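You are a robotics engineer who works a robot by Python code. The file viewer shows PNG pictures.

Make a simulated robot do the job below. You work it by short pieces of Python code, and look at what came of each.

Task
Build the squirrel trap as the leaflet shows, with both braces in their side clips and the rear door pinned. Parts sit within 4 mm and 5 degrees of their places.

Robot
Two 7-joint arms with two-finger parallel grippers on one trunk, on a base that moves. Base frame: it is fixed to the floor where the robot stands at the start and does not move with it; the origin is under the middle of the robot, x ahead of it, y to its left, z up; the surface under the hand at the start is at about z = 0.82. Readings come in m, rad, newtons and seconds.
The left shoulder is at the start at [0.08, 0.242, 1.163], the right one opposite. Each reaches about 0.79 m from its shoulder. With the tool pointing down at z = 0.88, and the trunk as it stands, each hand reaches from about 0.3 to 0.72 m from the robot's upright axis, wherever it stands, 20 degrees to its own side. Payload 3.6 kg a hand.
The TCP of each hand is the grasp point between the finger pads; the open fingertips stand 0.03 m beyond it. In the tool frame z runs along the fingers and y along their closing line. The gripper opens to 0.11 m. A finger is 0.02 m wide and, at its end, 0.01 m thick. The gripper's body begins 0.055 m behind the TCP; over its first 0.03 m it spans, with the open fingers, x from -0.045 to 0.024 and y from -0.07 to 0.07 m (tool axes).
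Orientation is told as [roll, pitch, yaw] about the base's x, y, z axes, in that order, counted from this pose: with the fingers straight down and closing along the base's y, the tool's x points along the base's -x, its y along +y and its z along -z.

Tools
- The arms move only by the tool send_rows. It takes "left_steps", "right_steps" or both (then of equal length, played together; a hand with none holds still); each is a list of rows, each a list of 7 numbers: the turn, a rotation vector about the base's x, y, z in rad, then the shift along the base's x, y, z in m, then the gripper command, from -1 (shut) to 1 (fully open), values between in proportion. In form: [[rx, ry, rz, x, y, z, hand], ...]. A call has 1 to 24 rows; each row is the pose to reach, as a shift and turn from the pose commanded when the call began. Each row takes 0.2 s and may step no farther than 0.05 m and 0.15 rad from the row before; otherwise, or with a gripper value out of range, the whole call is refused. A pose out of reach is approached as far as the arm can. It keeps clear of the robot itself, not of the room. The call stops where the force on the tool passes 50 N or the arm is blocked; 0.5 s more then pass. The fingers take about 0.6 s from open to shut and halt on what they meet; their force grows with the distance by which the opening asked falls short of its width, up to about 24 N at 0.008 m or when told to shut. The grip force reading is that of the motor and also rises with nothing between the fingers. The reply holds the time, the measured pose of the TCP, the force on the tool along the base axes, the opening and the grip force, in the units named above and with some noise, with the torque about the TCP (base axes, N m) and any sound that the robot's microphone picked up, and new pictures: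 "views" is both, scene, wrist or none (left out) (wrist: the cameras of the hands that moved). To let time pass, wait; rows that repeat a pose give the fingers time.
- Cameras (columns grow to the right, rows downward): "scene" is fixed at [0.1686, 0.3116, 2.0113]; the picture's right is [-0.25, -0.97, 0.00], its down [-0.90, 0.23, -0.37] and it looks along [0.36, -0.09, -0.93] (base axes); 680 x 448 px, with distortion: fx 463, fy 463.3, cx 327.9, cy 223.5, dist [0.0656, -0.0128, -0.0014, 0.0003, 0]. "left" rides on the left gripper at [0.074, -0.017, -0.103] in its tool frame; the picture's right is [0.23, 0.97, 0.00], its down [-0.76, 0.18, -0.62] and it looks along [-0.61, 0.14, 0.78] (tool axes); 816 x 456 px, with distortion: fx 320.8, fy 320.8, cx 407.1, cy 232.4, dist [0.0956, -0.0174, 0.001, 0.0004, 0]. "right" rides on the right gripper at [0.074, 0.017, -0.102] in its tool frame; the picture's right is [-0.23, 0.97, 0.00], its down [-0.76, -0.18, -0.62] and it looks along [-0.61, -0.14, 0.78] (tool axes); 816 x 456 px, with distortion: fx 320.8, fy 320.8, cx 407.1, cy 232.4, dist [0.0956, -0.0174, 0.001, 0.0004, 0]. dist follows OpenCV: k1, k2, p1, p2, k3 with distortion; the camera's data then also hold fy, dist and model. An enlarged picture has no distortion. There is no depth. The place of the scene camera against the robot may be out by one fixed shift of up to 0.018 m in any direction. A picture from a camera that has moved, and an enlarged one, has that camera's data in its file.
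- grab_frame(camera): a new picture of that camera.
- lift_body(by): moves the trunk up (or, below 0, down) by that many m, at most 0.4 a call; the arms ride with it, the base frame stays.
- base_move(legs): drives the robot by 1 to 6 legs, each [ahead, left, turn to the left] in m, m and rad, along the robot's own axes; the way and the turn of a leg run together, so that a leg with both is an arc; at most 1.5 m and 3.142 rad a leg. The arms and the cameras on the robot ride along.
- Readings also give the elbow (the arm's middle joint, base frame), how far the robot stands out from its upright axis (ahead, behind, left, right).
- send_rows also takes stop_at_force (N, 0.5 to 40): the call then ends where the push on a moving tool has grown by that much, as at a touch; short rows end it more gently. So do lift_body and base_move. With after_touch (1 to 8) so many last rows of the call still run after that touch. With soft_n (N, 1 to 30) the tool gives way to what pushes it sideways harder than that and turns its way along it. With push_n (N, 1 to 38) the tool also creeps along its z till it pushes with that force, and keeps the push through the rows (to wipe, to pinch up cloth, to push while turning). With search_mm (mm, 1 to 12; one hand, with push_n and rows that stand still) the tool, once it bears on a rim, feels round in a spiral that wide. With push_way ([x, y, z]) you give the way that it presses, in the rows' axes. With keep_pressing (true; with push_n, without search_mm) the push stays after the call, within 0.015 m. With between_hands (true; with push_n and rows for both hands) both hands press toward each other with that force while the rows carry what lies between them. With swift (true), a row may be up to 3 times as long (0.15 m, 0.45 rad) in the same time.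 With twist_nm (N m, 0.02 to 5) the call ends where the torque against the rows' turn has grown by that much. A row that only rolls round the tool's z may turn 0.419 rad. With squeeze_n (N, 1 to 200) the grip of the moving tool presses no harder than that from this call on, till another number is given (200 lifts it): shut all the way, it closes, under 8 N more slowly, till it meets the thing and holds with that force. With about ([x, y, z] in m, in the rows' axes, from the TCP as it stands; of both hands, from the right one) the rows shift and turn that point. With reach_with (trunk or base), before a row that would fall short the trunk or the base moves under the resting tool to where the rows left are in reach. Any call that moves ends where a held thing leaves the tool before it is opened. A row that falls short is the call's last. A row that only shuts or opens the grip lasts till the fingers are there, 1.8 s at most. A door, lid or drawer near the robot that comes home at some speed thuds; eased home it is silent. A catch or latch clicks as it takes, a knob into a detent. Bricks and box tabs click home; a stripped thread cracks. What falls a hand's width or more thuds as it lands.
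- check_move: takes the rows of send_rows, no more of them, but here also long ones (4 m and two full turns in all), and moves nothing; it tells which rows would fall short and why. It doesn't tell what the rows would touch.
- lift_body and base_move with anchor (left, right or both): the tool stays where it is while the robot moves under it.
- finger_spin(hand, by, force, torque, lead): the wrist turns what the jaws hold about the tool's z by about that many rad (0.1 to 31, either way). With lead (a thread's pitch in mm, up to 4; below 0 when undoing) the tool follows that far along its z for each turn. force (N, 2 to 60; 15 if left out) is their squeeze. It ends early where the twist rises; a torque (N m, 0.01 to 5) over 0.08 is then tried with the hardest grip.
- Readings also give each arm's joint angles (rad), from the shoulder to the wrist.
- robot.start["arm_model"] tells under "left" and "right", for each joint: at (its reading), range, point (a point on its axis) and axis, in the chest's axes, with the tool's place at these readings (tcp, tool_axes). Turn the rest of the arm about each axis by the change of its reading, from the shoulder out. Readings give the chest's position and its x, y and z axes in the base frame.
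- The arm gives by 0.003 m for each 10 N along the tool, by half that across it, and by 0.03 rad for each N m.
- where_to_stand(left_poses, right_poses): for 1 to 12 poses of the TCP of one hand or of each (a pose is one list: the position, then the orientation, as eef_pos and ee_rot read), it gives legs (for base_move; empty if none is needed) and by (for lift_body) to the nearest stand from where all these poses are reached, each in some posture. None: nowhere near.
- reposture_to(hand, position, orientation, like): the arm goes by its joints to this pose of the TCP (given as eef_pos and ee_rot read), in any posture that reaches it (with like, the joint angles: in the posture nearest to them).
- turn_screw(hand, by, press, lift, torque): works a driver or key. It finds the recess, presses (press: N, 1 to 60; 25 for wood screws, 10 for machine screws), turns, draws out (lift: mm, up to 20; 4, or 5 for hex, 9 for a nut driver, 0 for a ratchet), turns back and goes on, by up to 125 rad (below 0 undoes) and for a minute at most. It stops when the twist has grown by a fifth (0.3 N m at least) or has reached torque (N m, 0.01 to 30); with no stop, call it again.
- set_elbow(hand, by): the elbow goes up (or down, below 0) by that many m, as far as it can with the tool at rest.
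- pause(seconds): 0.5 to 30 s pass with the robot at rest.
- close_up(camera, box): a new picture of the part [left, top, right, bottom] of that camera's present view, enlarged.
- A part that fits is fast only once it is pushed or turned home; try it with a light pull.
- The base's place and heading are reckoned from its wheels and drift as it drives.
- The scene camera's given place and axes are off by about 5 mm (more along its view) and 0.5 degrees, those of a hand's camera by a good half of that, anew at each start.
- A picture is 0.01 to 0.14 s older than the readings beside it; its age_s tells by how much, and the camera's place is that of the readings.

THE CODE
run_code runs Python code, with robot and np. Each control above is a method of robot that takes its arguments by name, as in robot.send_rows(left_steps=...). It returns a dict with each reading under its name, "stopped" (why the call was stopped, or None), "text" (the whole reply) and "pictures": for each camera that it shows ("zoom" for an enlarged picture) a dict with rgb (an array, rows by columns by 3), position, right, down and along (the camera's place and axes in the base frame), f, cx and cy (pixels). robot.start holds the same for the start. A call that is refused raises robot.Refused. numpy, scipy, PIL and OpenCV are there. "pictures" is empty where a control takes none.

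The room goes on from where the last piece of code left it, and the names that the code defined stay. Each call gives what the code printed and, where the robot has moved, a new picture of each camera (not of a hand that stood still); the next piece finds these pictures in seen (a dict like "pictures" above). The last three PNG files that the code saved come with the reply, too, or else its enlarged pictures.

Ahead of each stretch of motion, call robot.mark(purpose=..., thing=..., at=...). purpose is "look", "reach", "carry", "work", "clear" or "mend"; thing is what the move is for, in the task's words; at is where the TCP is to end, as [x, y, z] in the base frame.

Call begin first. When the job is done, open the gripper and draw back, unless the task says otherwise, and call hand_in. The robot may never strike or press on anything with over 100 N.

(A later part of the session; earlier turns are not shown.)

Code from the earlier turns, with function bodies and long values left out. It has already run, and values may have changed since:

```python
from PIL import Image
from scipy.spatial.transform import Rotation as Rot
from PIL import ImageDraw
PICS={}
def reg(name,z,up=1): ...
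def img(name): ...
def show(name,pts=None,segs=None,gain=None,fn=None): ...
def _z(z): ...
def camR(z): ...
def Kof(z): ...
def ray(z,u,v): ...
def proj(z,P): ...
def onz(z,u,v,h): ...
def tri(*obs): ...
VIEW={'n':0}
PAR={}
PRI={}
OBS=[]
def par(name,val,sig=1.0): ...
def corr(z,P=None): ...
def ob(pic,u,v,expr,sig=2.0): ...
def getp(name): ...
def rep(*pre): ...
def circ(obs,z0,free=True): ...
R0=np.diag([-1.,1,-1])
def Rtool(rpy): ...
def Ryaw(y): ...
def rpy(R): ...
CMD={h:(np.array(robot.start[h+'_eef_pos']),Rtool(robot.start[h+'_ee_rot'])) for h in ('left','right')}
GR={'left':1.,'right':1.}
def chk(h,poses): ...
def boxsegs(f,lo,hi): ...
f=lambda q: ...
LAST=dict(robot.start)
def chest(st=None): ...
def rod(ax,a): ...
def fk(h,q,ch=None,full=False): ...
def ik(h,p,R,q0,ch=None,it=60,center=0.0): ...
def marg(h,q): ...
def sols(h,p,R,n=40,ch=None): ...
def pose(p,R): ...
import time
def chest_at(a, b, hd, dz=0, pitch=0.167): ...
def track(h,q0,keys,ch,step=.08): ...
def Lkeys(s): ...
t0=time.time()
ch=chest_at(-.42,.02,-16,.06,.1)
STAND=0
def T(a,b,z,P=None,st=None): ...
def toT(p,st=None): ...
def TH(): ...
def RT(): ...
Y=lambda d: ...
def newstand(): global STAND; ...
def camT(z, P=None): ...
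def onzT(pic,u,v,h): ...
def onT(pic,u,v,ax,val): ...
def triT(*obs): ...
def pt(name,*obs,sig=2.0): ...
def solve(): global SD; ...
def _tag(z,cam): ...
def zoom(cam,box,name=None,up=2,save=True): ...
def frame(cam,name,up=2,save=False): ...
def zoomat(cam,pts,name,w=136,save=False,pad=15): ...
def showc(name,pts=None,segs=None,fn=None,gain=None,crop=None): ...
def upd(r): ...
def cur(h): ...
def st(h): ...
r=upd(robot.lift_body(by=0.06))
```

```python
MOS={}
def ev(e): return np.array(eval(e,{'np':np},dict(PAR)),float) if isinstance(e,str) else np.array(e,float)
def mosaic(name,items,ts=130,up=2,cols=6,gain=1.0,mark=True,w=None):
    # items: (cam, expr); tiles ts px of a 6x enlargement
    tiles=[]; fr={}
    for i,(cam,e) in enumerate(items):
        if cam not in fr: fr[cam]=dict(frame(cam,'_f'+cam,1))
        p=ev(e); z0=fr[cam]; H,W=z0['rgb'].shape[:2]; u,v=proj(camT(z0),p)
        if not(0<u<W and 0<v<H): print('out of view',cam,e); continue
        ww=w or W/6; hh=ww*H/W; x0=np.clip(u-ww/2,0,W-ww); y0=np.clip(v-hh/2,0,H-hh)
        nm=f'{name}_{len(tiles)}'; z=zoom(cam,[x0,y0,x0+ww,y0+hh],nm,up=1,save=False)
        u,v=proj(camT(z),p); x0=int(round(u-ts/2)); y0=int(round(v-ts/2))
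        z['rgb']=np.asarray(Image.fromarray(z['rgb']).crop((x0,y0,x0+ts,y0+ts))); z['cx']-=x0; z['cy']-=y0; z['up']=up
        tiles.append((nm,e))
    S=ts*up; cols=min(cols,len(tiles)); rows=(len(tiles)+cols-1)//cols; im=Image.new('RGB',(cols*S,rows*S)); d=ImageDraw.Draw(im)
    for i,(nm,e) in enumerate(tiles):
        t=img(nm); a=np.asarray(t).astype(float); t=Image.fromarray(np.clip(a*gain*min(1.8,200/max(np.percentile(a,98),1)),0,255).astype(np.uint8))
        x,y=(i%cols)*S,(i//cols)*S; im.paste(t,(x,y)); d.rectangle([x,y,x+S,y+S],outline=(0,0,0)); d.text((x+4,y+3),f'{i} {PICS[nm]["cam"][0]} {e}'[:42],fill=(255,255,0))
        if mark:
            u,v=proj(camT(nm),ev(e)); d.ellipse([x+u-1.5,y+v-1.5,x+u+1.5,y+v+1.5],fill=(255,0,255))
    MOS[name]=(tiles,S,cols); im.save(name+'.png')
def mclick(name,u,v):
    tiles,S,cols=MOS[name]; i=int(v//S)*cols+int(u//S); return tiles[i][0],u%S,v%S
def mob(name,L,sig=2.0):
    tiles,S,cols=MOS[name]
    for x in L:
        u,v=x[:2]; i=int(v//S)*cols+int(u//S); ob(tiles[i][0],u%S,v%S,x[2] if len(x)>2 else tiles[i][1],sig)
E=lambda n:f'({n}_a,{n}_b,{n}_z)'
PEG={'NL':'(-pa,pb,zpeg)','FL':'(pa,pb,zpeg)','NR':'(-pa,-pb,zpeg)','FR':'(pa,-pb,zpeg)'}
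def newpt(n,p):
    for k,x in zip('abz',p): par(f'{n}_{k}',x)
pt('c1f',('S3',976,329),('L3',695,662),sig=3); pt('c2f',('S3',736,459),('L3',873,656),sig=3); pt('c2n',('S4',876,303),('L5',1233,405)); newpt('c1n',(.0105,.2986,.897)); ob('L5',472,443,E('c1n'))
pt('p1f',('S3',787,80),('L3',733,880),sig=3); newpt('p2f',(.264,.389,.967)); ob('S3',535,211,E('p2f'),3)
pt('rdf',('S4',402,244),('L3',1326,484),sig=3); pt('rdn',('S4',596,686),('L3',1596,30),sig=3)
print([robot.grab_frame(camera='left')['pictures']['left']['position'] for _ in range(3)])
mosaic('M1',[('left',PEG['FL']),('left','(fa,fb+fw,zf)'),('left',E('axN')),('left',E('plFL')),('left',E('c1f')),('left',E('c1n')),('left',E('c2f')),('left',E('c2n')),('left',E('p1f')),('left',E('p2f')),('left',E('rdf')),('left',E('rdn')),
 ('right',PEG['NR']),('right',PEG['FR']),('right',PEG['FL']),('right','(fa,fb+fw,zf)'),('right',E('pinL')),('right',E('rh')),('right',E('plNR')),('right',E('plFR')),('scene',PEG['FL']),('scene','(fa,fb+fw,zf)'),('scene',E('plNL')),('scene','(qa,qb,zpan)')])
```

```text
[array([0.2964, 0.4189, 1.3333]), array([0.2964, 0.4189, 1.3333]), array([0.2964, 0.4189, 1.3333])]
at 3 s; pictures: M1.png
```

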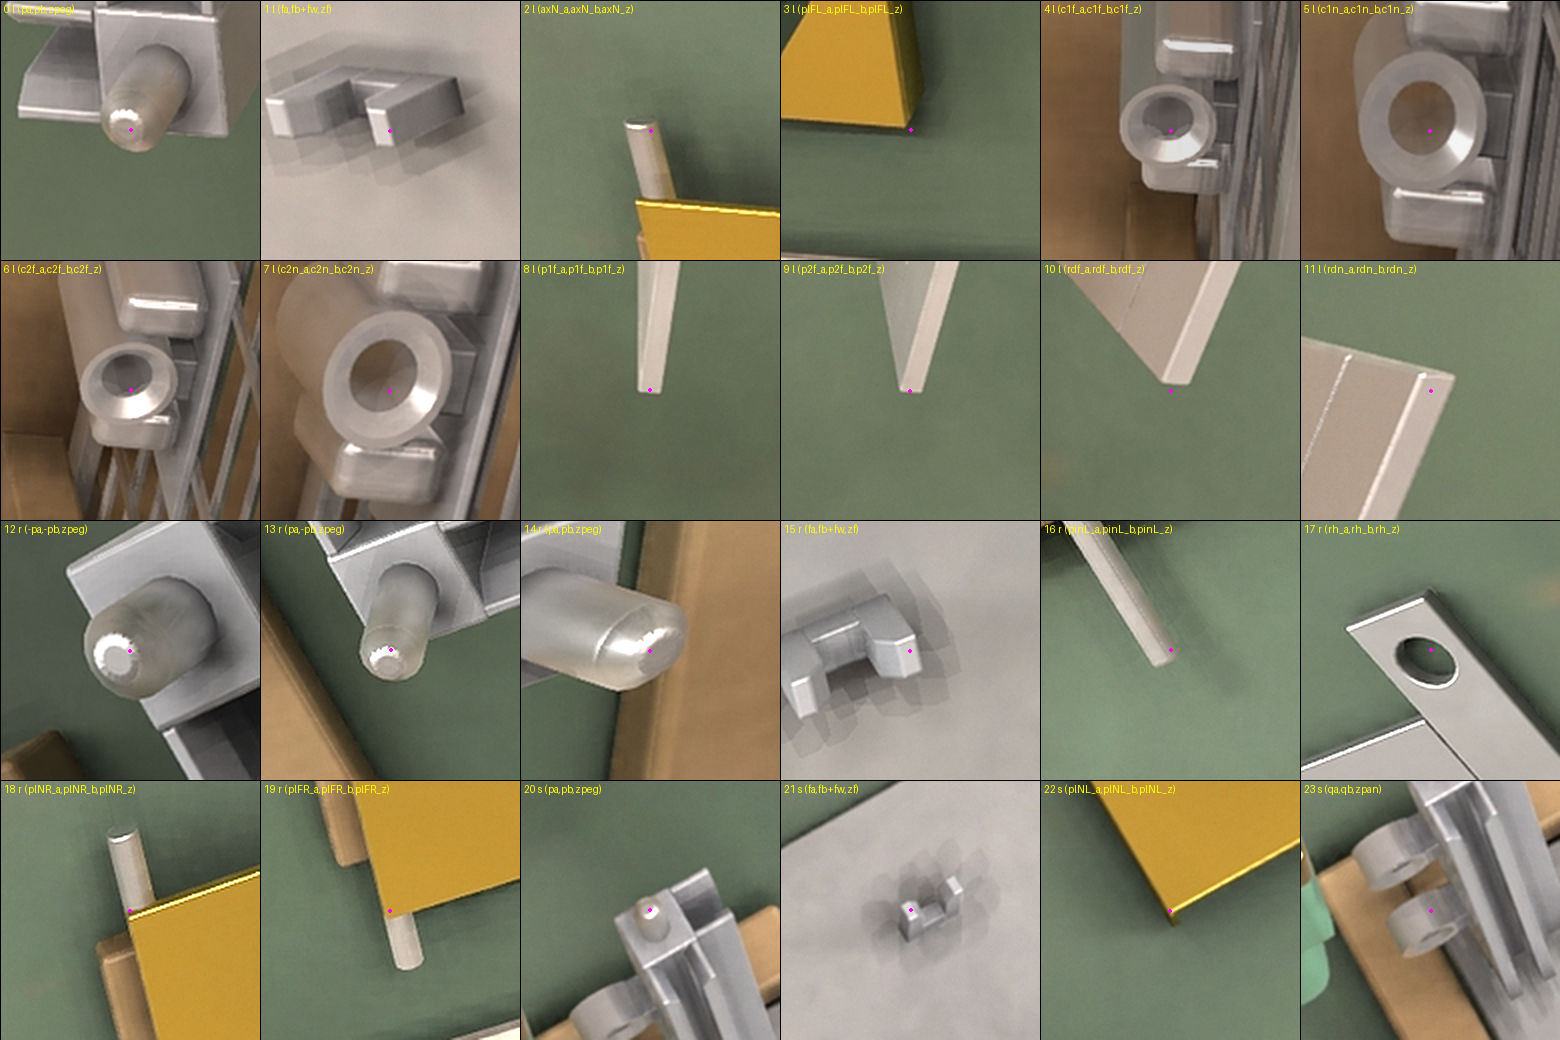

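```python
for k in list(PRI):
    if '_vt' in k: PRI[k]=(0,.0005)
    if '_vr' in k: PRI[k]=(0,.0013)
def ob(pic,u,v,expr,sig=2.0):
    z=PICS[pic]; vw=z['view']
    if z['cam']!='scene' and f'{vw}_vt0' not in PAR:
        for i in range(3): par(f'{vw}_vt{i}',0,0.0005); par(f'{vw}_vr{i}',0,0.0013)
    OBS.append((pic,u,v,expr,compile(expr,'e','eval'),sig))
mob('M1',[(124,129),(381,126),(278,118,'(fa,fb-fw,zf)'),(640,123),(637,201,E('plNR')),(906,127),(1168,123),(1421,120),(128,382),(387,380),(650,392),(911,391),(1177,384),(1439,375),
 (117,660),(387,663),(657,654),(908,659),(804,697,'(fa,fb-fw,zf)'),(1165,659),(1426,662),(129,918),(121,836,E('axN')),(387,919),(409,965,E('axF')),(650,908),(910,909),(953,884,'(fa,fb-fw,zf)'),(1170,912)])
solve(); rep('left','right'); rep(*'cx0 cy0 th0 cx1 cy1 th1 pa pb zpeg zpost zpan zf'.split())
for n in 'c1f c1n c2f c2n p1f p2f rdf rdn tabL tabR axN axF plNR plFR plNL plFL'.split(): print(n,getp(n))
print('cup',circ([('L4',1236,575),('L4',1536,570),('L4',1385,451),('L4',1388,698),('R3',1341,622),('R3',1378,654),('R3',1550,522),('R3',1502,485),('R3',1420,514),('R3',1480,618)],.85)[0])
q1,e,el=ik('left',T(.195,.177,1.0),Y(0),[1.58,.85,-1.65,1.11,2.04,-1.61,1.03],center=.25); print(q1,e)
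q0=np.array(LAST['left_joint angles'])
for s in np.linspace(0,1,9):
    p,R,P,A=fk('left',q0+(q1-q0)*s,full=True); print(toT(p).round(3),R[:,2].round(2),toT(P[3]).round(2))
for h in ('left','right'): CMD[h]=cur(h); st(h)
```

```text
rms (sigma units) 0.44
left_t0=1.2±1.7; left_r0=1.6±1.3; left_t1=-0.4±1.5; left_r1=-4.4±1.9; left_t2=-0.6±1.4; left_r2=-3.1±2.2; right_t0=-1.3±1.7; right_r0=1.9±1.2; right_t1=0.7±1.5; right_r1=1.1±1.9; right_t2=1.0±1.5; right_r2=1.0±2.2
pa=70.7±0.4; pb=171.9±1.0; zpeg=977.6±2.4; zpost=963.9±2.5; zpan=820.9±3.3; zf=838.4±3.1; cx0=441.4±1.6; cy0=184.9±1.5; th0=280.4±2.6; cx1=441.1±1.7; cy1=183.7±1.6; th1=281.1±2.7
c1f [0.1941 0.3011 0.892 ]
c1n [0.0099 0.3005 0.8963]
c2f [0.193  0.3822 0.894 ]
c2n [0.0101 0.3818 0.8957]
p1f [0.2655 0.3114 0.9662]
p2f [0.265  0.3922 0.9664]
rdf [0.0734 0.4733 0.9658]
rdn [-0.0536  0.4737  0.9645]
tabL [0.1972 0.052  0.8658]
tabR [0.197  0.0287 0.8658]
axN [ 0.1404 -0.0001  0.8242]
axF [ 0.255  -0.0001  0.8248]
plNR [ 0.1501 -0.0018  0.8266]
plFR [ 0.2444 -0.0018  0.8272]
plNL [0.15   0.087  0.8269]
plFL [0.2449 0.087  0.8267]
cup [0.2036 0.1786 0.0223 0.846 ]
[ 1.5803  0.6259 -1.4971  1.2263  2.0892 -1.8857  1.3437] 1.6653345369377348e-16
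[0.001 0.273 1.232] [-0.  0. -1.] [-0.24  0.44  1.44]
[0.017 0.357 1.226] [ 0.12 -0.1  -0.99] [-0.27  0.49  1.39]
[0.026 0.417 1.186] [ 0.2  -0.2  -0.96] [-0.28  0.52  1.33]
[0.041 0.438 1.125] [ 0.23 -0.3  -0.93] [-0.27  0.54  1.26]
[0.066 0.418 1.061] [ 0.2  -0.38 -0.9 ] [-0.24  0.53  1.2 ]
[0.098 0.367 1.011] [ 0.13 -0.42 -0.9 ] [-0.19  0.5   1.17]
[0.131 0.299 0.983] [ 0.04 -0.38 -0.92] [-0.13  0.46  1.15]
[0.163 0.232 0.979] [-0.02 -0.24 -0.97] [-0.08  0.41  1.16]
[0.195 0.177 1.   ] [-0. -0. -1.] [-0.04  0.35  1.2 ]
left T [0.0027 0.2725 1.2306] rpy [ 0.06  0.   -8.14] F(T) [0.  0.7 0.3] M(T) [ 0.02 -0.03 -0.01] open 0.1097 gf 0.0 q [-0.03  2.34  0.38  1.96  2.86 -1.72  1.07] stopped None
right T [-0.0142 -0.0687  1.1916] rpy [-0.06  0.17 -8.2 ] F(T) [0.5 0.3 0.4] M(T) [-0.02  0.01  0.02] open 0.1097 gf 0.1 q [ 2.22  0.24 -1.71  1.66 -1.64  1.85 -2.36] stopped None
at 3 s; pictures: none, as the robot has not moved
```

```python
from scipy.spatial.transform import Slerp
def gcmd(w): return float(np.clip(w/0.11*2-1,-1,1))
def dense(p0,R_0,keys,blend=0.04):
    # keys: list of (pos_base, R); corners rounded, rotation by slerp along the keys
    P=[np.array(p0)]+[np.array(k[0]) for k in keys]; Rs=Rot.from_matrix([R_0]+[k[1] for k in keys]); sl=Slerp(np.arange(len(P)),Rs)
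    P=np.array(P); L=np.linalg.norm(np.diff(P,axis=0),axis=1); n=len(keys)
    bl=blend if hasattr(blend,'__len__') else [blend]*(n-1)
    lin=lambda s:np.array([np.interp(s,np.arange(n+1),P[:,i]) for i in range(3)]).T
    S=np.linspace(0,n,400*n+1); X=lin(S)
    for i in range(1,n):
        if bl[i-1]<=0: continue
        a=min(.5,bl[i-1]/max(L[i-1],1e-6)); b=min(.5,bl[i-1]/max(L[i],1e-6)); m=(S>=i-a)&(S<=i+b); t=((S[m]-(i-a))/(a+b))[:,None]
        X[m]=(1-t)**2*lin(i-a)+2*t*(1-t)*P[i]+t**2*lin(i+b)
    return S,X,sl(S)
def plan(h,keys,grip=None,v=.042,w=.135,blend=.04,n=None,ease=True,start=None):
    p0,R_0=start or cur(h); S,X,Rs=dense(p0,R_0,keys,blend)
    c=np.r_[0,np.cumsum(np.maximum(np.linalg.norm(np.diff(X,axis=0),axis=1)/v,(Rs[1:]*Rs[:-1].inv()).magnitude()/w)+1e-9)]
    def prof(n):
        k=np.arange(n)+.5; x=np.minimum(1,np.minimum(k/1.3,(n-k)/1.8)) if ease else np.ones(n); return x
    if n is None:
        n=1
        while prof(n).sum()<c[-1]: n+=1
    x=prof(n); u=np.cumsum(x)/x.sum()*c[-1]; idx=np.clip(np.searchsorted(c,u-1e-9),0,len(S)-1); idx[-1]=len(S)-1
    g0=GR[h]; rows=[]
    if grip is None: gs=[g0]*(len(keys)+1)
    elif hasattr(grip,'__len__'): gs=[g0]+list(grip)
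    else: gs=[g0]+[grip]*len(keys)
    for i in idx:
        g=float(np.interp(S[i],np.arange(len(gs)),gs))
        rows.append(list((Rs[int(i)]*Rot.from_matrix(R_0).inv()).as_rotvec())+list(X[i]-p0)+[g])
    return [[float(x) for x in r] for r in rows]
def send(L=None,R=None,**kw):
    a={}
    if L is not None and R is not None:
        n=max(len(L),len(R)); L=L+[L[-1]]*(n-len(L)); R=R+[R[-1]]*(n-len(R))
    if L is not None: a['left_steps']=L
    if R is not None: a['right_steps']=R
    r=upd(robot.send_rows(**a,**kw))
    for h,x in (('left',L),('right',R)):
        if x is not None: GR[h]=x[-1][6]; st(h)
    for l in r['text'].split('\n'):
        if not l.startswith(('left_','right_','time_s','trunk travel','robot x','stands out','chest')): print('  |',l)
    return r
def check(h,rows): 
    t=robot.check_move(**{h+'_steps':rows})['text']; print(len(rows),'rows:',t); return 'every row is in reach' in t
def K(a,b,z,psi): return (T(a,b,z),Y(psi))
q1,e,el=ik('left',T(.19,.177,1.10),Y(0),[1.58,.85,-1.65,1.11,2.04,-1.61,1.03],center=.25); print(q1,e)
for s in np.linspace(0,1,11):
    p,R,P,A=fk('left',q0+(q1-q0)*s,full=True); print(toT(p).round(3),'lowest finger',min((p+R@[0,y,.03])[2] for y in(-.065,.065)).round(3))
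rr=plan('right',[K(.02,-.24,1.18,-94),K(.04,-.40,1.17,-179.9)]); check('right',rr)
```

```text
[ 1.7856  0.6314 -1.5223  1.2391  2.328  -2.0982  1.4708] 2.482534153247273e-16
[0.001 0.273 1.232] lowest finger 1.202
[0.01  0.341 1.235] lowest finger 1.198
[0.014 0.394 1.217] lowest finger 1.172
[0.022 0.424 1.181] lowest finger 1.13
[0.037 0.428 1.137] lowest finger 1.082
[0.061 0.407 1.097] lowest finger 1.04
[0.089 0.366 1.067] lowest finger 1.011
[0.118 0.315 1.052] lowest finger 0.998
[0.144 0.262 1.053] lowest finger 1.003
[0.168 0.214 1.069] lowest finger 1.027
[0.19  0.177 1.1  ] lowest finger 1.07
24 rows: every row is in reach
at 3 s; pictures: scene
```

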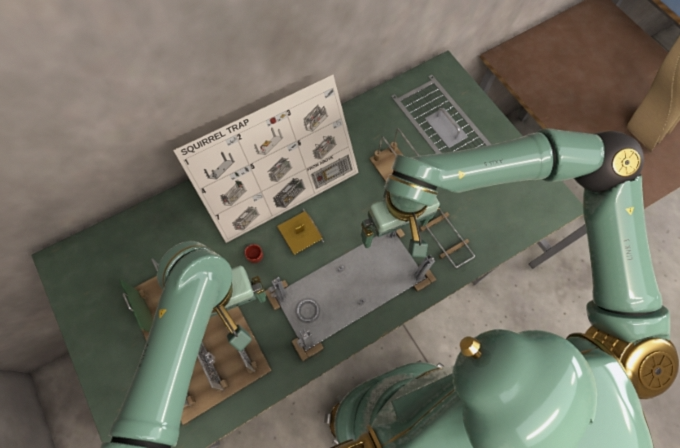

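```python
q1,e,el=ik('left',T(.185,.177,1.12),Y(0),[1.58,.85,-1.65,1.11,2.04,-1.61,1.03],center=.25)
robot.mark(purpose='reach',thing='bait cup',at=list(T(.203,.178,.866)))
r=upd(robot.reposture_to(hand='left',position=list(T(.185,.177,1.12)),orientation=list(rpy(Y(0))),like=[float(x) for x in q1])); st('left'); print(r['time_s'],r['chest position'])
```

```text
left T [0.1857 0.1773 1.1196] rpy [-0.11  0.   -0.01] F(T) [0.1 0.1 0.6] M(T) [0.01 0.01 0.  ] open 0.1097 gf 0.2 q [ 1.82  0.64 -1.52  1.25  2.38 -2.14  1.5 ] stopped None
6.8 [0.0771, 0.0718, 1.2261]
at 7 s; pictures: scene, left
```

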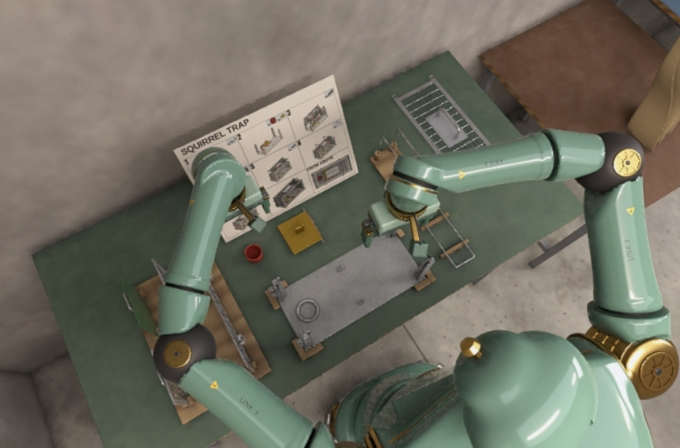

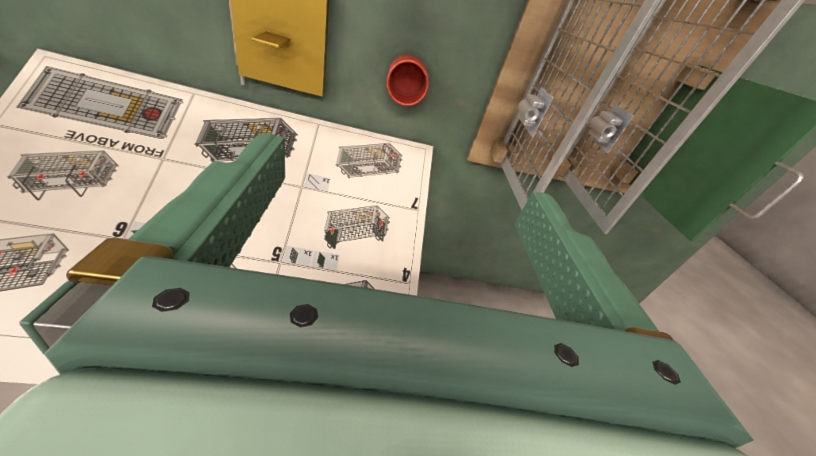

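```python
z=zoom('left',[10,45,310,190],'a',save=False); img('a').rotate(180).save('a.png')
z=zoom('left',[300,125,436,260],'b',save=False); img('b').rotate(180).crop((300,0,1330,906)).save('b.png')
par('cupa',.2036);par('cupb',.1786);par('cupz',.846);par('cupr',.0223)
mosaic('M2',[('left',E('plFL')),('left',E('plFR')),('left',E('tabL')),('left',E('tabR')),('left',E('c1f')),('left',E('c2f')),('left',E('p2f')),('left',E('axF')),('left','(cupa+cupr,cupb,cupz)'),('left','(cupa-cupr,cupb,cupz)'),('left','(cupa,cupb+cupr,cupz)'),('left','(cupa,cupb-cupr,cupz)')])
```

```text
at 7 s; pictures: a.png, b.png, M2.png
```

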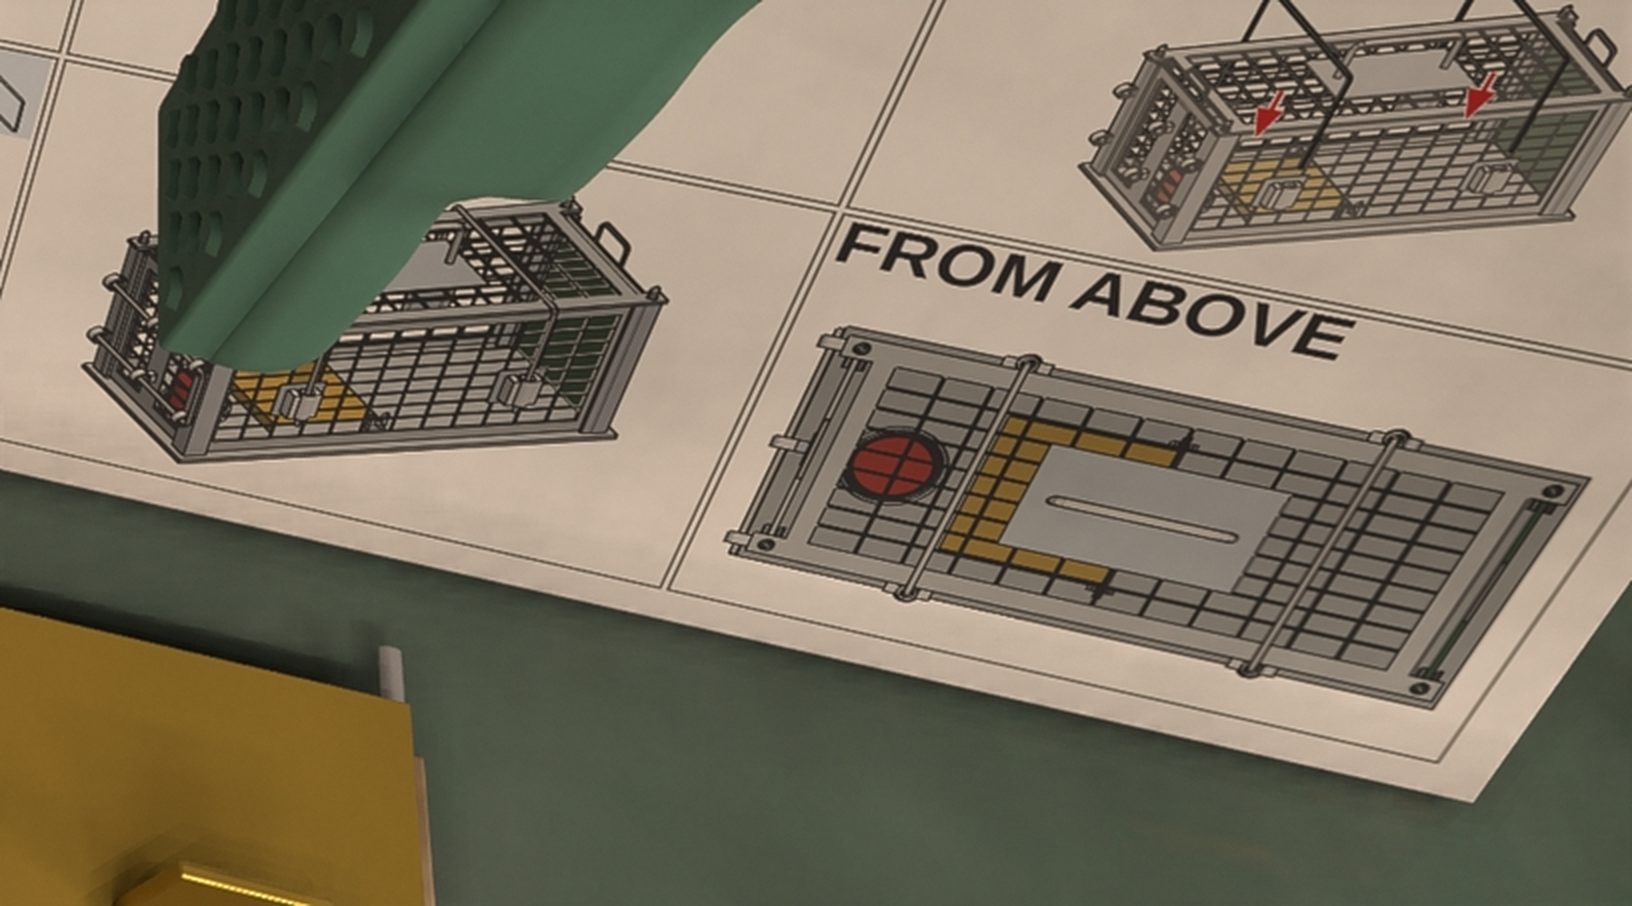

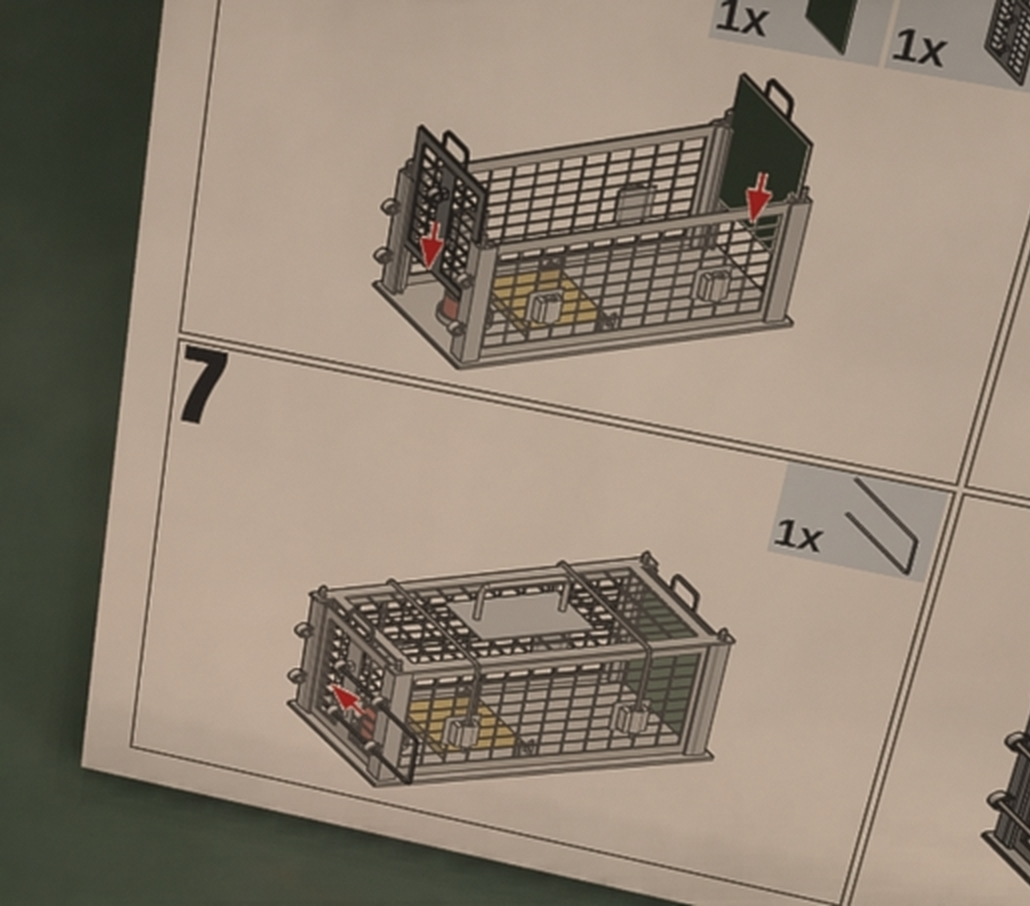

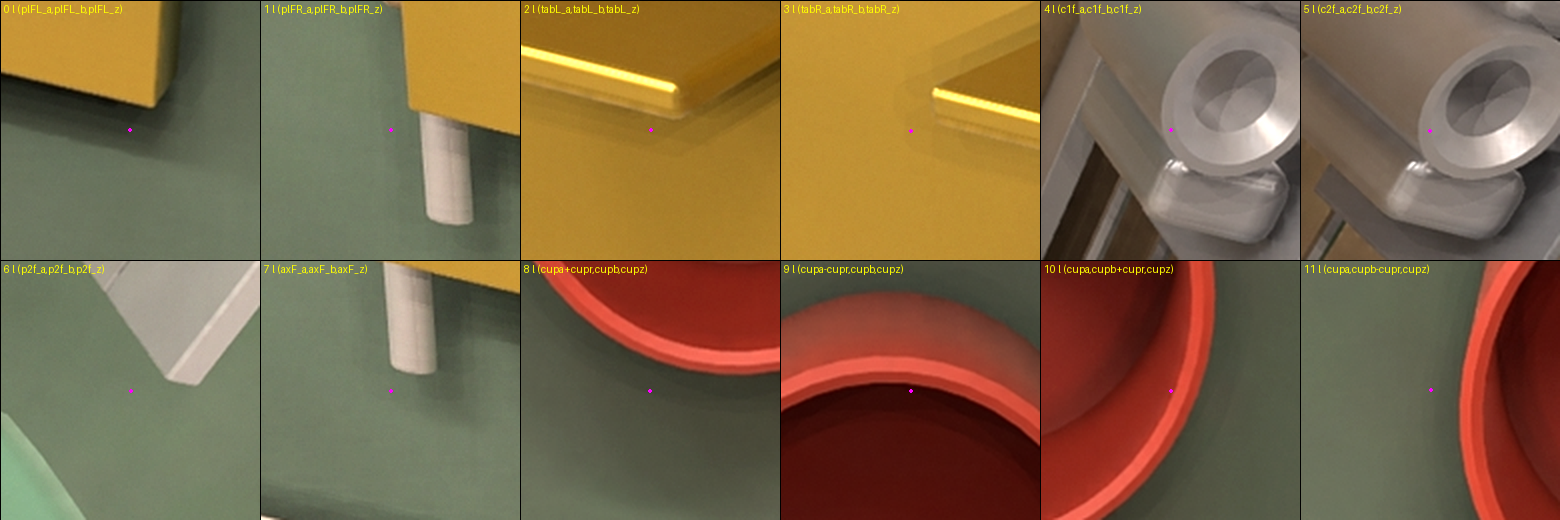

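```python
mob('M2',[(154,107),(410,108),(676,96),(934,99),(1237,101),(1494,104),(184,381),(413,371)],2.5)
solve(); rep('left','right'); rep(*'cx0 cy0 th0 cx1 cy1 th1 pa pb zpeg zpost zpan zf'.split())
for n in 'c1f c1n c2f c2n p1f p2f rdf rdn tabL tabR axN axF plNR plFR plNL plFL'.split(): print(n,getp(n))
CUPOBS=[('L4',1236,575),('L4',1536,570),('L4',1385,451),('L4',1388,698),('R3',1341,622),('R3',1378,654),('R3',1550,522),('R3',1502,485),('R3',1420,514),('R3',1480,618)]+[mclick('M2',*x) for x in [(680,368),(740,375),(600,333),(890,356),(800,376),(1000,388),(1214,300),(1197,400),(1140,484),(1460,400),(1470,320),(1473,490)]]
cup,e=circ(CUPOBS,.85); print(cup,e)
RINGOBS=[('L7',1183,415),('L7',1519,430),('L7',1345,247),('L7',1360,613)]
print(circ(RINGOBS,PAR['zpan']+.009,False))
```

```text
rms (sigma units) 0.44
left_t0=-0.7±1.4; left_r0=1.5±1.2; left_t1=-0.9±1.4; left_r1=-4.2±1.7; left_t2=-0.9±1.4; left_r2=-3.9±1.9; right_t0=0.2±1.6; right_r0=1.9±1.2; right_t1=0.4±1.5; right_r1=1.8±1.7; right_t2=0.2±1.4; right_r2=0.3±1.9
pa=69.9±0.3; pb=169.9±0.6; zpeg=981.5±1.8; zpost=967.8±1.8; zpan=826.6±2.2; zf=843.8±2.2; cx0=439.7±1.5; cy0=184.5±1.4; th0=281.2±2.3; cx1=439.5±1.5; cy1=184.7±1.5; th1=282.2±2.3
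c1f [0.1901 0.2975 0.9001]
c1n [0.0098 0.297  0.9009]
c2f [0.1897 0.3772 0.9006]
c2n [0.01   0.3774 0.9002]
p1f [0.2623 0.3078 0.9703]
p2f [0.262  0.3876 0.9704]
rdf [0.0727 0.4678 0.9698]
rdn [-0.0529  0.4683  0.9684]
tabL [0.1945 0.0514 0.8712]
tabR [0.1946 0.0283 0.871 ]
axN [ 0.1387 -0.0001  0.8298]
axF [ 0.2523 -0.0001  0.8301]
plNR [ 0.1483 -0.0017  0.8323]
plFR [ 0.2416 -0.0018  0.8327]
plNL [0.1482 0.086  0.8325]
plFL [0.2418 0.086  0.8325]
[0.2012 0.1765 0.022  0.8513] [-0.  -0.2 -0.3  0.2 -0.2  0.1 -0.   0.3  0.3 -0.1 -0.  -0.   0.1  0.1 -0.2 -0.1 -0.   0.2 -0.1 -0.1  0.4 -0.4  0. ]
(array([0.0001, 0.128 , 0.0269, 0.8356]), array([ 0.,  0., -0., -0.,  0.]))
at 7 s; pictures: none, as the robot has not moved
```

```python
PRI['pa']=(.07,.0002); PRI['pb']=(.17,.0002); solve()
cup,e=circ(CUPOBS,.85); print(cup)
L=plan('left',[K(cup[0],cup[1],.93,0),K(cup[0],cup[1],.866,0)],grip=[gcmd(.07)]*2,n=20)
rr=plan('right',[K(.02,-.24,1.18,-94),K(.04,-.40,1.17,-179.9)])
robot.mark(purpose='reach',thing='bait cup',at=list(T(cup[0],cup[1],.866)))
r=send(L,rr)
```

```text
rms (sigma units) 0.45
[0.2014 0.1767 0.022  0.851 ]
left T [0.2019 0.1755 0.8646] rpy [ 0.17 -0.29 -0.01] F(T) [ 0.3  1.  -0.1] M(T) [0.02 0.   0.  ] open 0.0698 gf 0.2 q [ 1.35  0.52 -1.52  1.01  1.84 -1.57  1.11] stopped None
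right T [ 0.0395 -0.3984  1.1713] rpy [  -0.11    0.   -179.75] F(T) [-0.9 -0.3  0.2] M(T) [ 0.01 -0.02  0.02] open 0.1097 gf 0.1 q [ 2.21  0.87 -1.92  1.5  -1.93  2.04 -0.25] stopped None
  | left joints allow a turn about the tool's z of: [4.014, -1.92]
  | right joints allow a turn about the tool's z of: [3.665, -2.793]
at 13 s; pictures: scene, right, left
```

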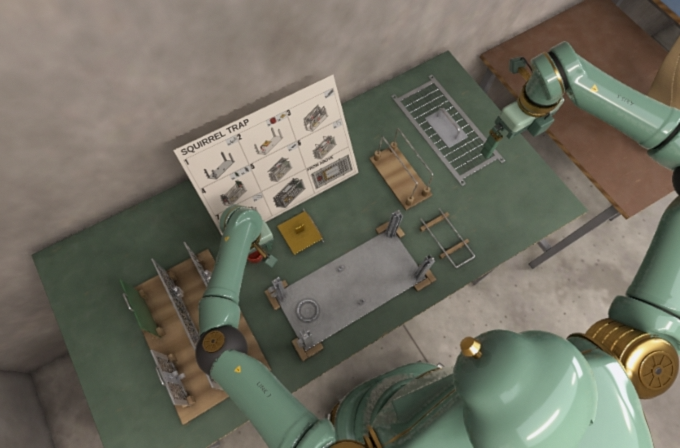

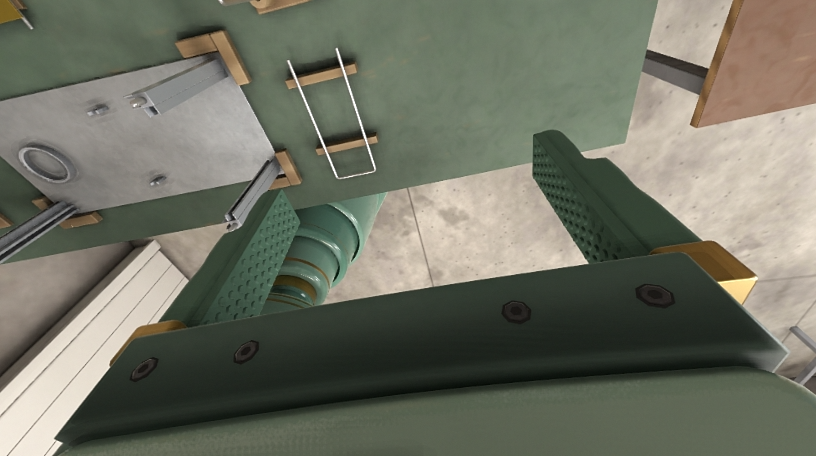

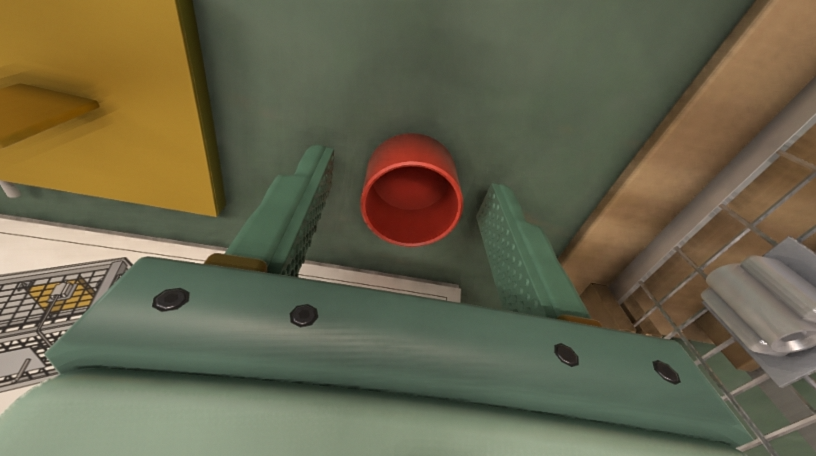

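```python
PAR['cupa'],PAR['cupb'],PAR['cupr'],PAR['cupz']=map(float,cup)
mosaic('M3',[('right',PEG['NR']),('right',PEG['FR']),('right','(fa,fb-fw,zf)'),('right','(-fa,fb-fw,zf)'),('right',E('pinL')),('right',E('pinR')),('right',E('axN')),('right','(-qa,-qb,zpan)'),('right','(qa,-qb,zpan)'),('left',E('plFL')),('left',E('axF')),('left',E('c1f'))])
zoom('left',[300,120,530,260],'L8')
```

```text
at 13 s; pictures: M3.png, L8.png
```

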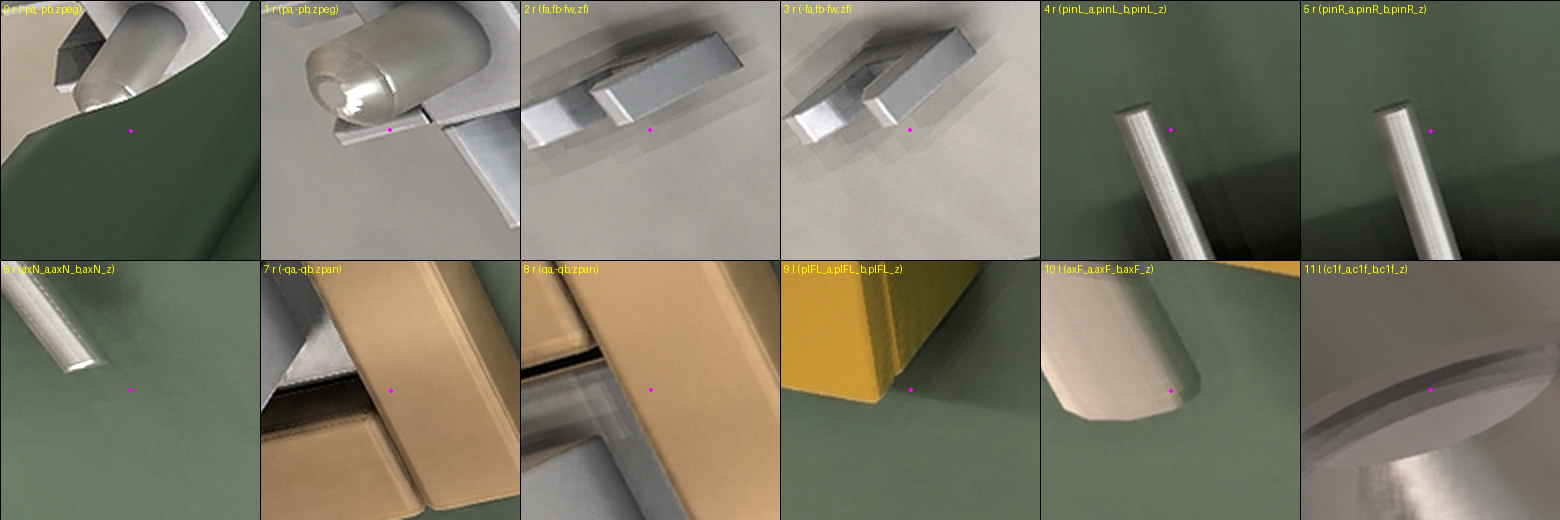

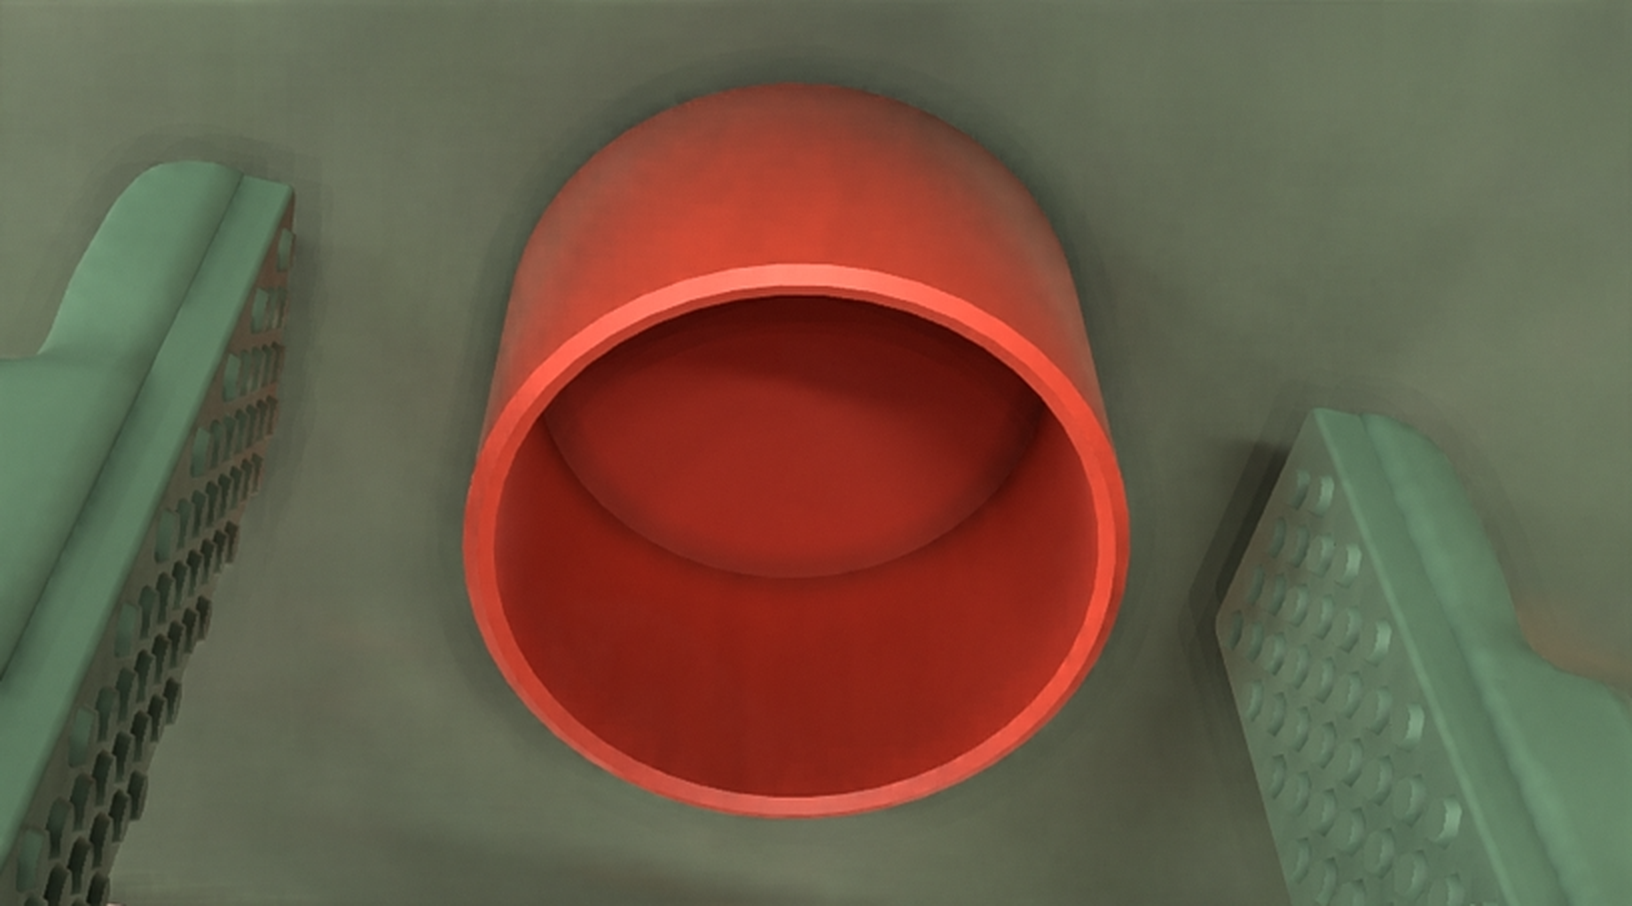

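```python
for k in ('cxt','cyt','tht'): par(k,0,1e-7)
for c in ('left','right'):
    for i in range(3): par(f'{c}tool_vt{i}',0,1e-6); par(f'{c}tool_vr{i}',0,1e-6)
def mount(c):
    L=[z for z in PICS.values() if z['cam']==c and 'tcp' in z and z['stand']!='t']
    L=list({z['view']:z for z in L}.values())
    t=np.mean([z['tcp'][1].T@(z['position']-z['tcp'][0]) for z in L],0); R=Rot.from_matrix([z['tcp'][1].T@camR(z) for z in L]).mean().as_matrix()
    return t,R
def toolpic(name):
    z=dict(PICS[name]); t,R=mount(z['cam']); z['position']=t; z['right'],z['down'],z['along']=R.T; z['stand']='t'; z['view']=z['cam']+'tool'; z.pop('tcp',None); PICS[name+'t']=z; return name+'t'
print(mount('left'),mount('right'))
par('fgx',.008,.003); par('fgz',.03,.001); par('fgd',0,.001)
t=toolpic('L8'); o=LAST['left_opening']/2
ob(t,293,184,f'(fgx,-{o}-fgd,fgz)',3); ob(t,1313,408,f'(fgx,{o}+fgd,fgz)',3); ob(t,1216,625,f'(-fgx,{o}+fgd,fgz)',3)
t=toolpic('L0'); ob(t,503,511,'(fgx,-.05485-fgd,fgz)'); ob(t,1461,722,'(fgx,.05485+fgd,fgz)'); ob(t,1394,850,'(-fgx,.05485+fgd,fgz)');ob(t,503,662,'(-fgx,-.05485-fgd,fgz)')
t=toolpic('R0'); ob(t,342,679,'(fgx,-.05485-fgd,fgz)'); ob(t,1269,480,'(fgx,.05485+fgd,fgz)'); ob(t,408,801,'(-fgx,-.05485-fgd,fgz)');ob(t,1268,632,'(-fgx,.05485+fgd,fgz)')
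NT=[0]
def obcirc(pic,u,v,n,sig=2.5):
    p=onzT(pic,u,v,PAR[n+'z']); k=f'ang{NT[0]}'; NT[0]+=1; par(k,np.arctan2(p[1]-PAR[n+'b'],p[0]-PAR[n+'a']))
    ob(pic,u,v,f'({n}a+{n}r*np.cos({k}),{n}b+{n}r*np.sin({k}),{n}z)',sig)
for o in CUPOBS+[('L8',797,263),('L8',463,540),('L8',1130,540),('L8',800,818),('L8',560,344),('L8',1030,340)]: obcirc(*o,'cup')
mob('M3',[(330,93),(611,108),(880,112),(1134,110),(1392,109),(86,367),(877,402),(1128,385)],2.5)
solve(); rep('left','right'); rep(*'cx0 cy0 th0 cx1 cy1 th1 pa pb zpeg zpost zpan zf fgx fgz fgd cupa cupb cupz cupr'.split()); st('left')
```

```text
(array([ 0.0749, -0.0172, -0.1025]), array([[ 0.2285, -0.7624, -0.6054],
       [ 0.9736,  0.179 ,  0.142 ],
       [ 0.0001, -0.6218,  0.7832]])) (array([ 0.0745,  0.017 , -0.1018]), array([[-0.2263, -0.7617, -0.6071],
       [ 0.974 , -0.1766, -0.1416],
       [ 0.0007, -0.6234,  0.7819]]))
rms (sigma units) 0.49
  big ('L0t', 1394, 850, '(-fgx,.05485+fgd,fgz)') [-2.9 -5.1]
left_t0=-1.0±0.2; left_r0=2.0±1.1; left_t1=0.2±0.5; left_r1=-5.1±1.1; left_t2=1.9±0.9; left_r2=-4.6±1.0; right_t0=1.2±0.2; right_r0=2.7±1.0; right_t1=1.0±0.5; right_r1=1.1±1.0; right_t2=2.5±0.8; right_r2=1.1±1.0
pa=69.8±0.1; pb=169.8±0.1; zpeg=980.4±1.0; zpost=966.7±1.0; zpan=825.6±1.1; zf=842.8±1.0; cx0=441.9±0.5; cy0=184.8±0.4; th0=280.7±1.2; cx1=441.7±0.3; cy1=185.5±0.3; th1=281.5±1.0; cupa=200.9±0.3; cupb=176.2±0.2; cupz=850.9±1.1; cupr=21.9±0.1; fgx=9.7±0.1; fgz=29.3±0.8; fgd=1.2±0.2
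left T [0.1995 0.1754 0.8646] rpy [ 0.17 -0.29  0.03] F(T) [ 0.3  1.  -0.1] M(T) [0.02 0.   0.  ] open 0.0698 gf 0.2 q [ 1.35  0.52 -1.52  1.01  1.84 -1.57  1.11] stopped None
at 13 s; pictures: none, as the robot has not moved
```

```python
def grip(h,w,n=1,**kw):
    rows=[[0,0,0,0,0,0,gcmd(w)]]*n
    return send(**{'L' if h=='left' else 'R':rows},**kw)
robot.mark(purpose='reach',thing='bait cup',at=list(cur('left')[0]))
r=grip('left',0,squeeze_n=16)
p=toT(cur('left')[0]); da=PAR['cupa']-p[0]; print(da)
assert 0.038<LAST['left_opening']<0.047
L=plan('left',[K(p[0],p[1],1.06,0),K(-da,.128,1.06,0),K(-da,.128,.887,0)],blend=.05)
if check('left',L):
    robot.mark(purpose='carry',thing='bait cup',at=list(T(-da,.128,.868)))
    r=send(L)
```

```text
left T [0.1999 0.1755 0.8649] rpy [0.23 0.06 0.09] F(T) [ 0.4 -1.1  1.4] M(T) [-0.01 -0.03 -0.02] open 0.0429 gf 13.4 q [ 1.35  0.52 -1.52  1.    1.84 -1.58  1.11] stopped None
  | left joints allow a turn about the tool's z of: [4.014, -1.92]
0.000969432965585354
15 rows: every row is in reach
left T [-0.0048  0.1279  0.8864] rpy [ 0.06 -0.06  0.03] F(T) [-0.5  0.5  0.3] M(T) [-0.05 -0.03 -0.02] open 0.0424 gf 15.1 q [ 1.37  0.81 -1.69  2.03  1.7  -1.63  1.9 ] stopped None
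  | left joints allow a turn about the tool's z of: [4.887, -1.047]
at 18 s; pictures: scene, left
```

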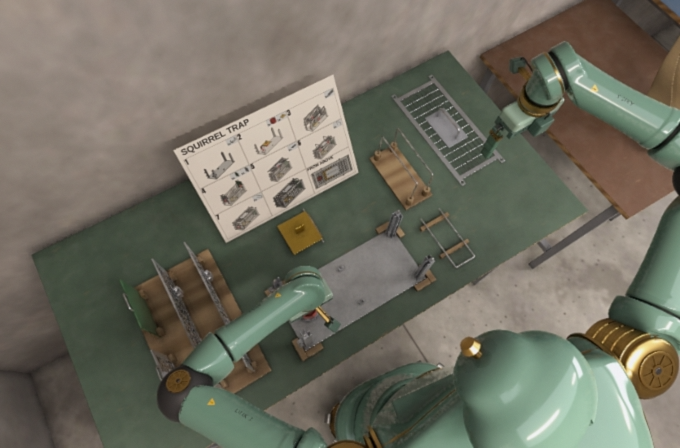

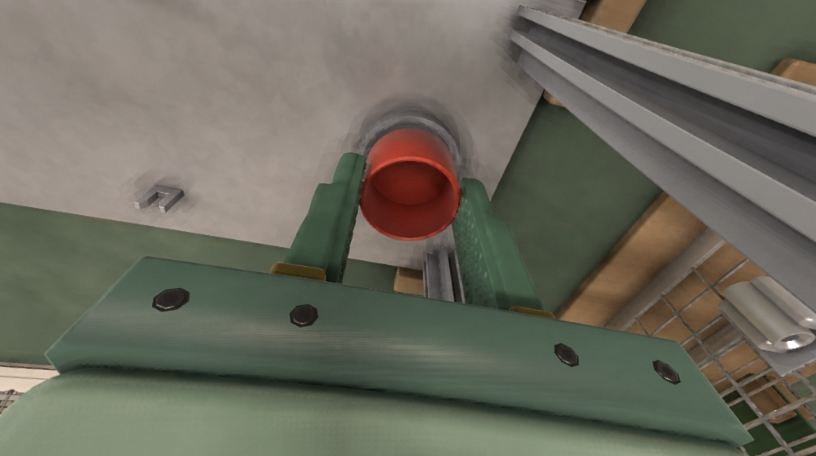

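```python
zoom('left',[300,100,530,250],'L9',save=False)
def circsegs(c,r,n=36):
    t=np.linspace(0,2*np.pi,n+1); P=np.array(c)+r*np.c_[np.cos(t),np.sin(t),0*t]; return list(zip(P[:-1],P[1:]))
showc('L9',segs=circsegs((0,.128,PAR['zpan']+.009),.0269))
mosaic('M4',[('left','(fa,fb+fw,zf)'),('left','(fa,fb-fw,zf)'),('left','(pa-hw-fl,pb-ft,zpan)'),('left','(pa-hw-fl,pb+ft,zpan)'),('left','(-pa+hw+fl,pb-ft,zpan)'),('left','(-pa+hw+fl,pb+ft,zpan)')])
print(toT(fk('left',LAST['left_joint angles'])[0]), LAST['chest position'])
```

```text
[-0.0056  0.1281  0.8881] [0.0772, 0.0718, 1.2258]
at 18 s; pictures: L9.png, M4.png
```

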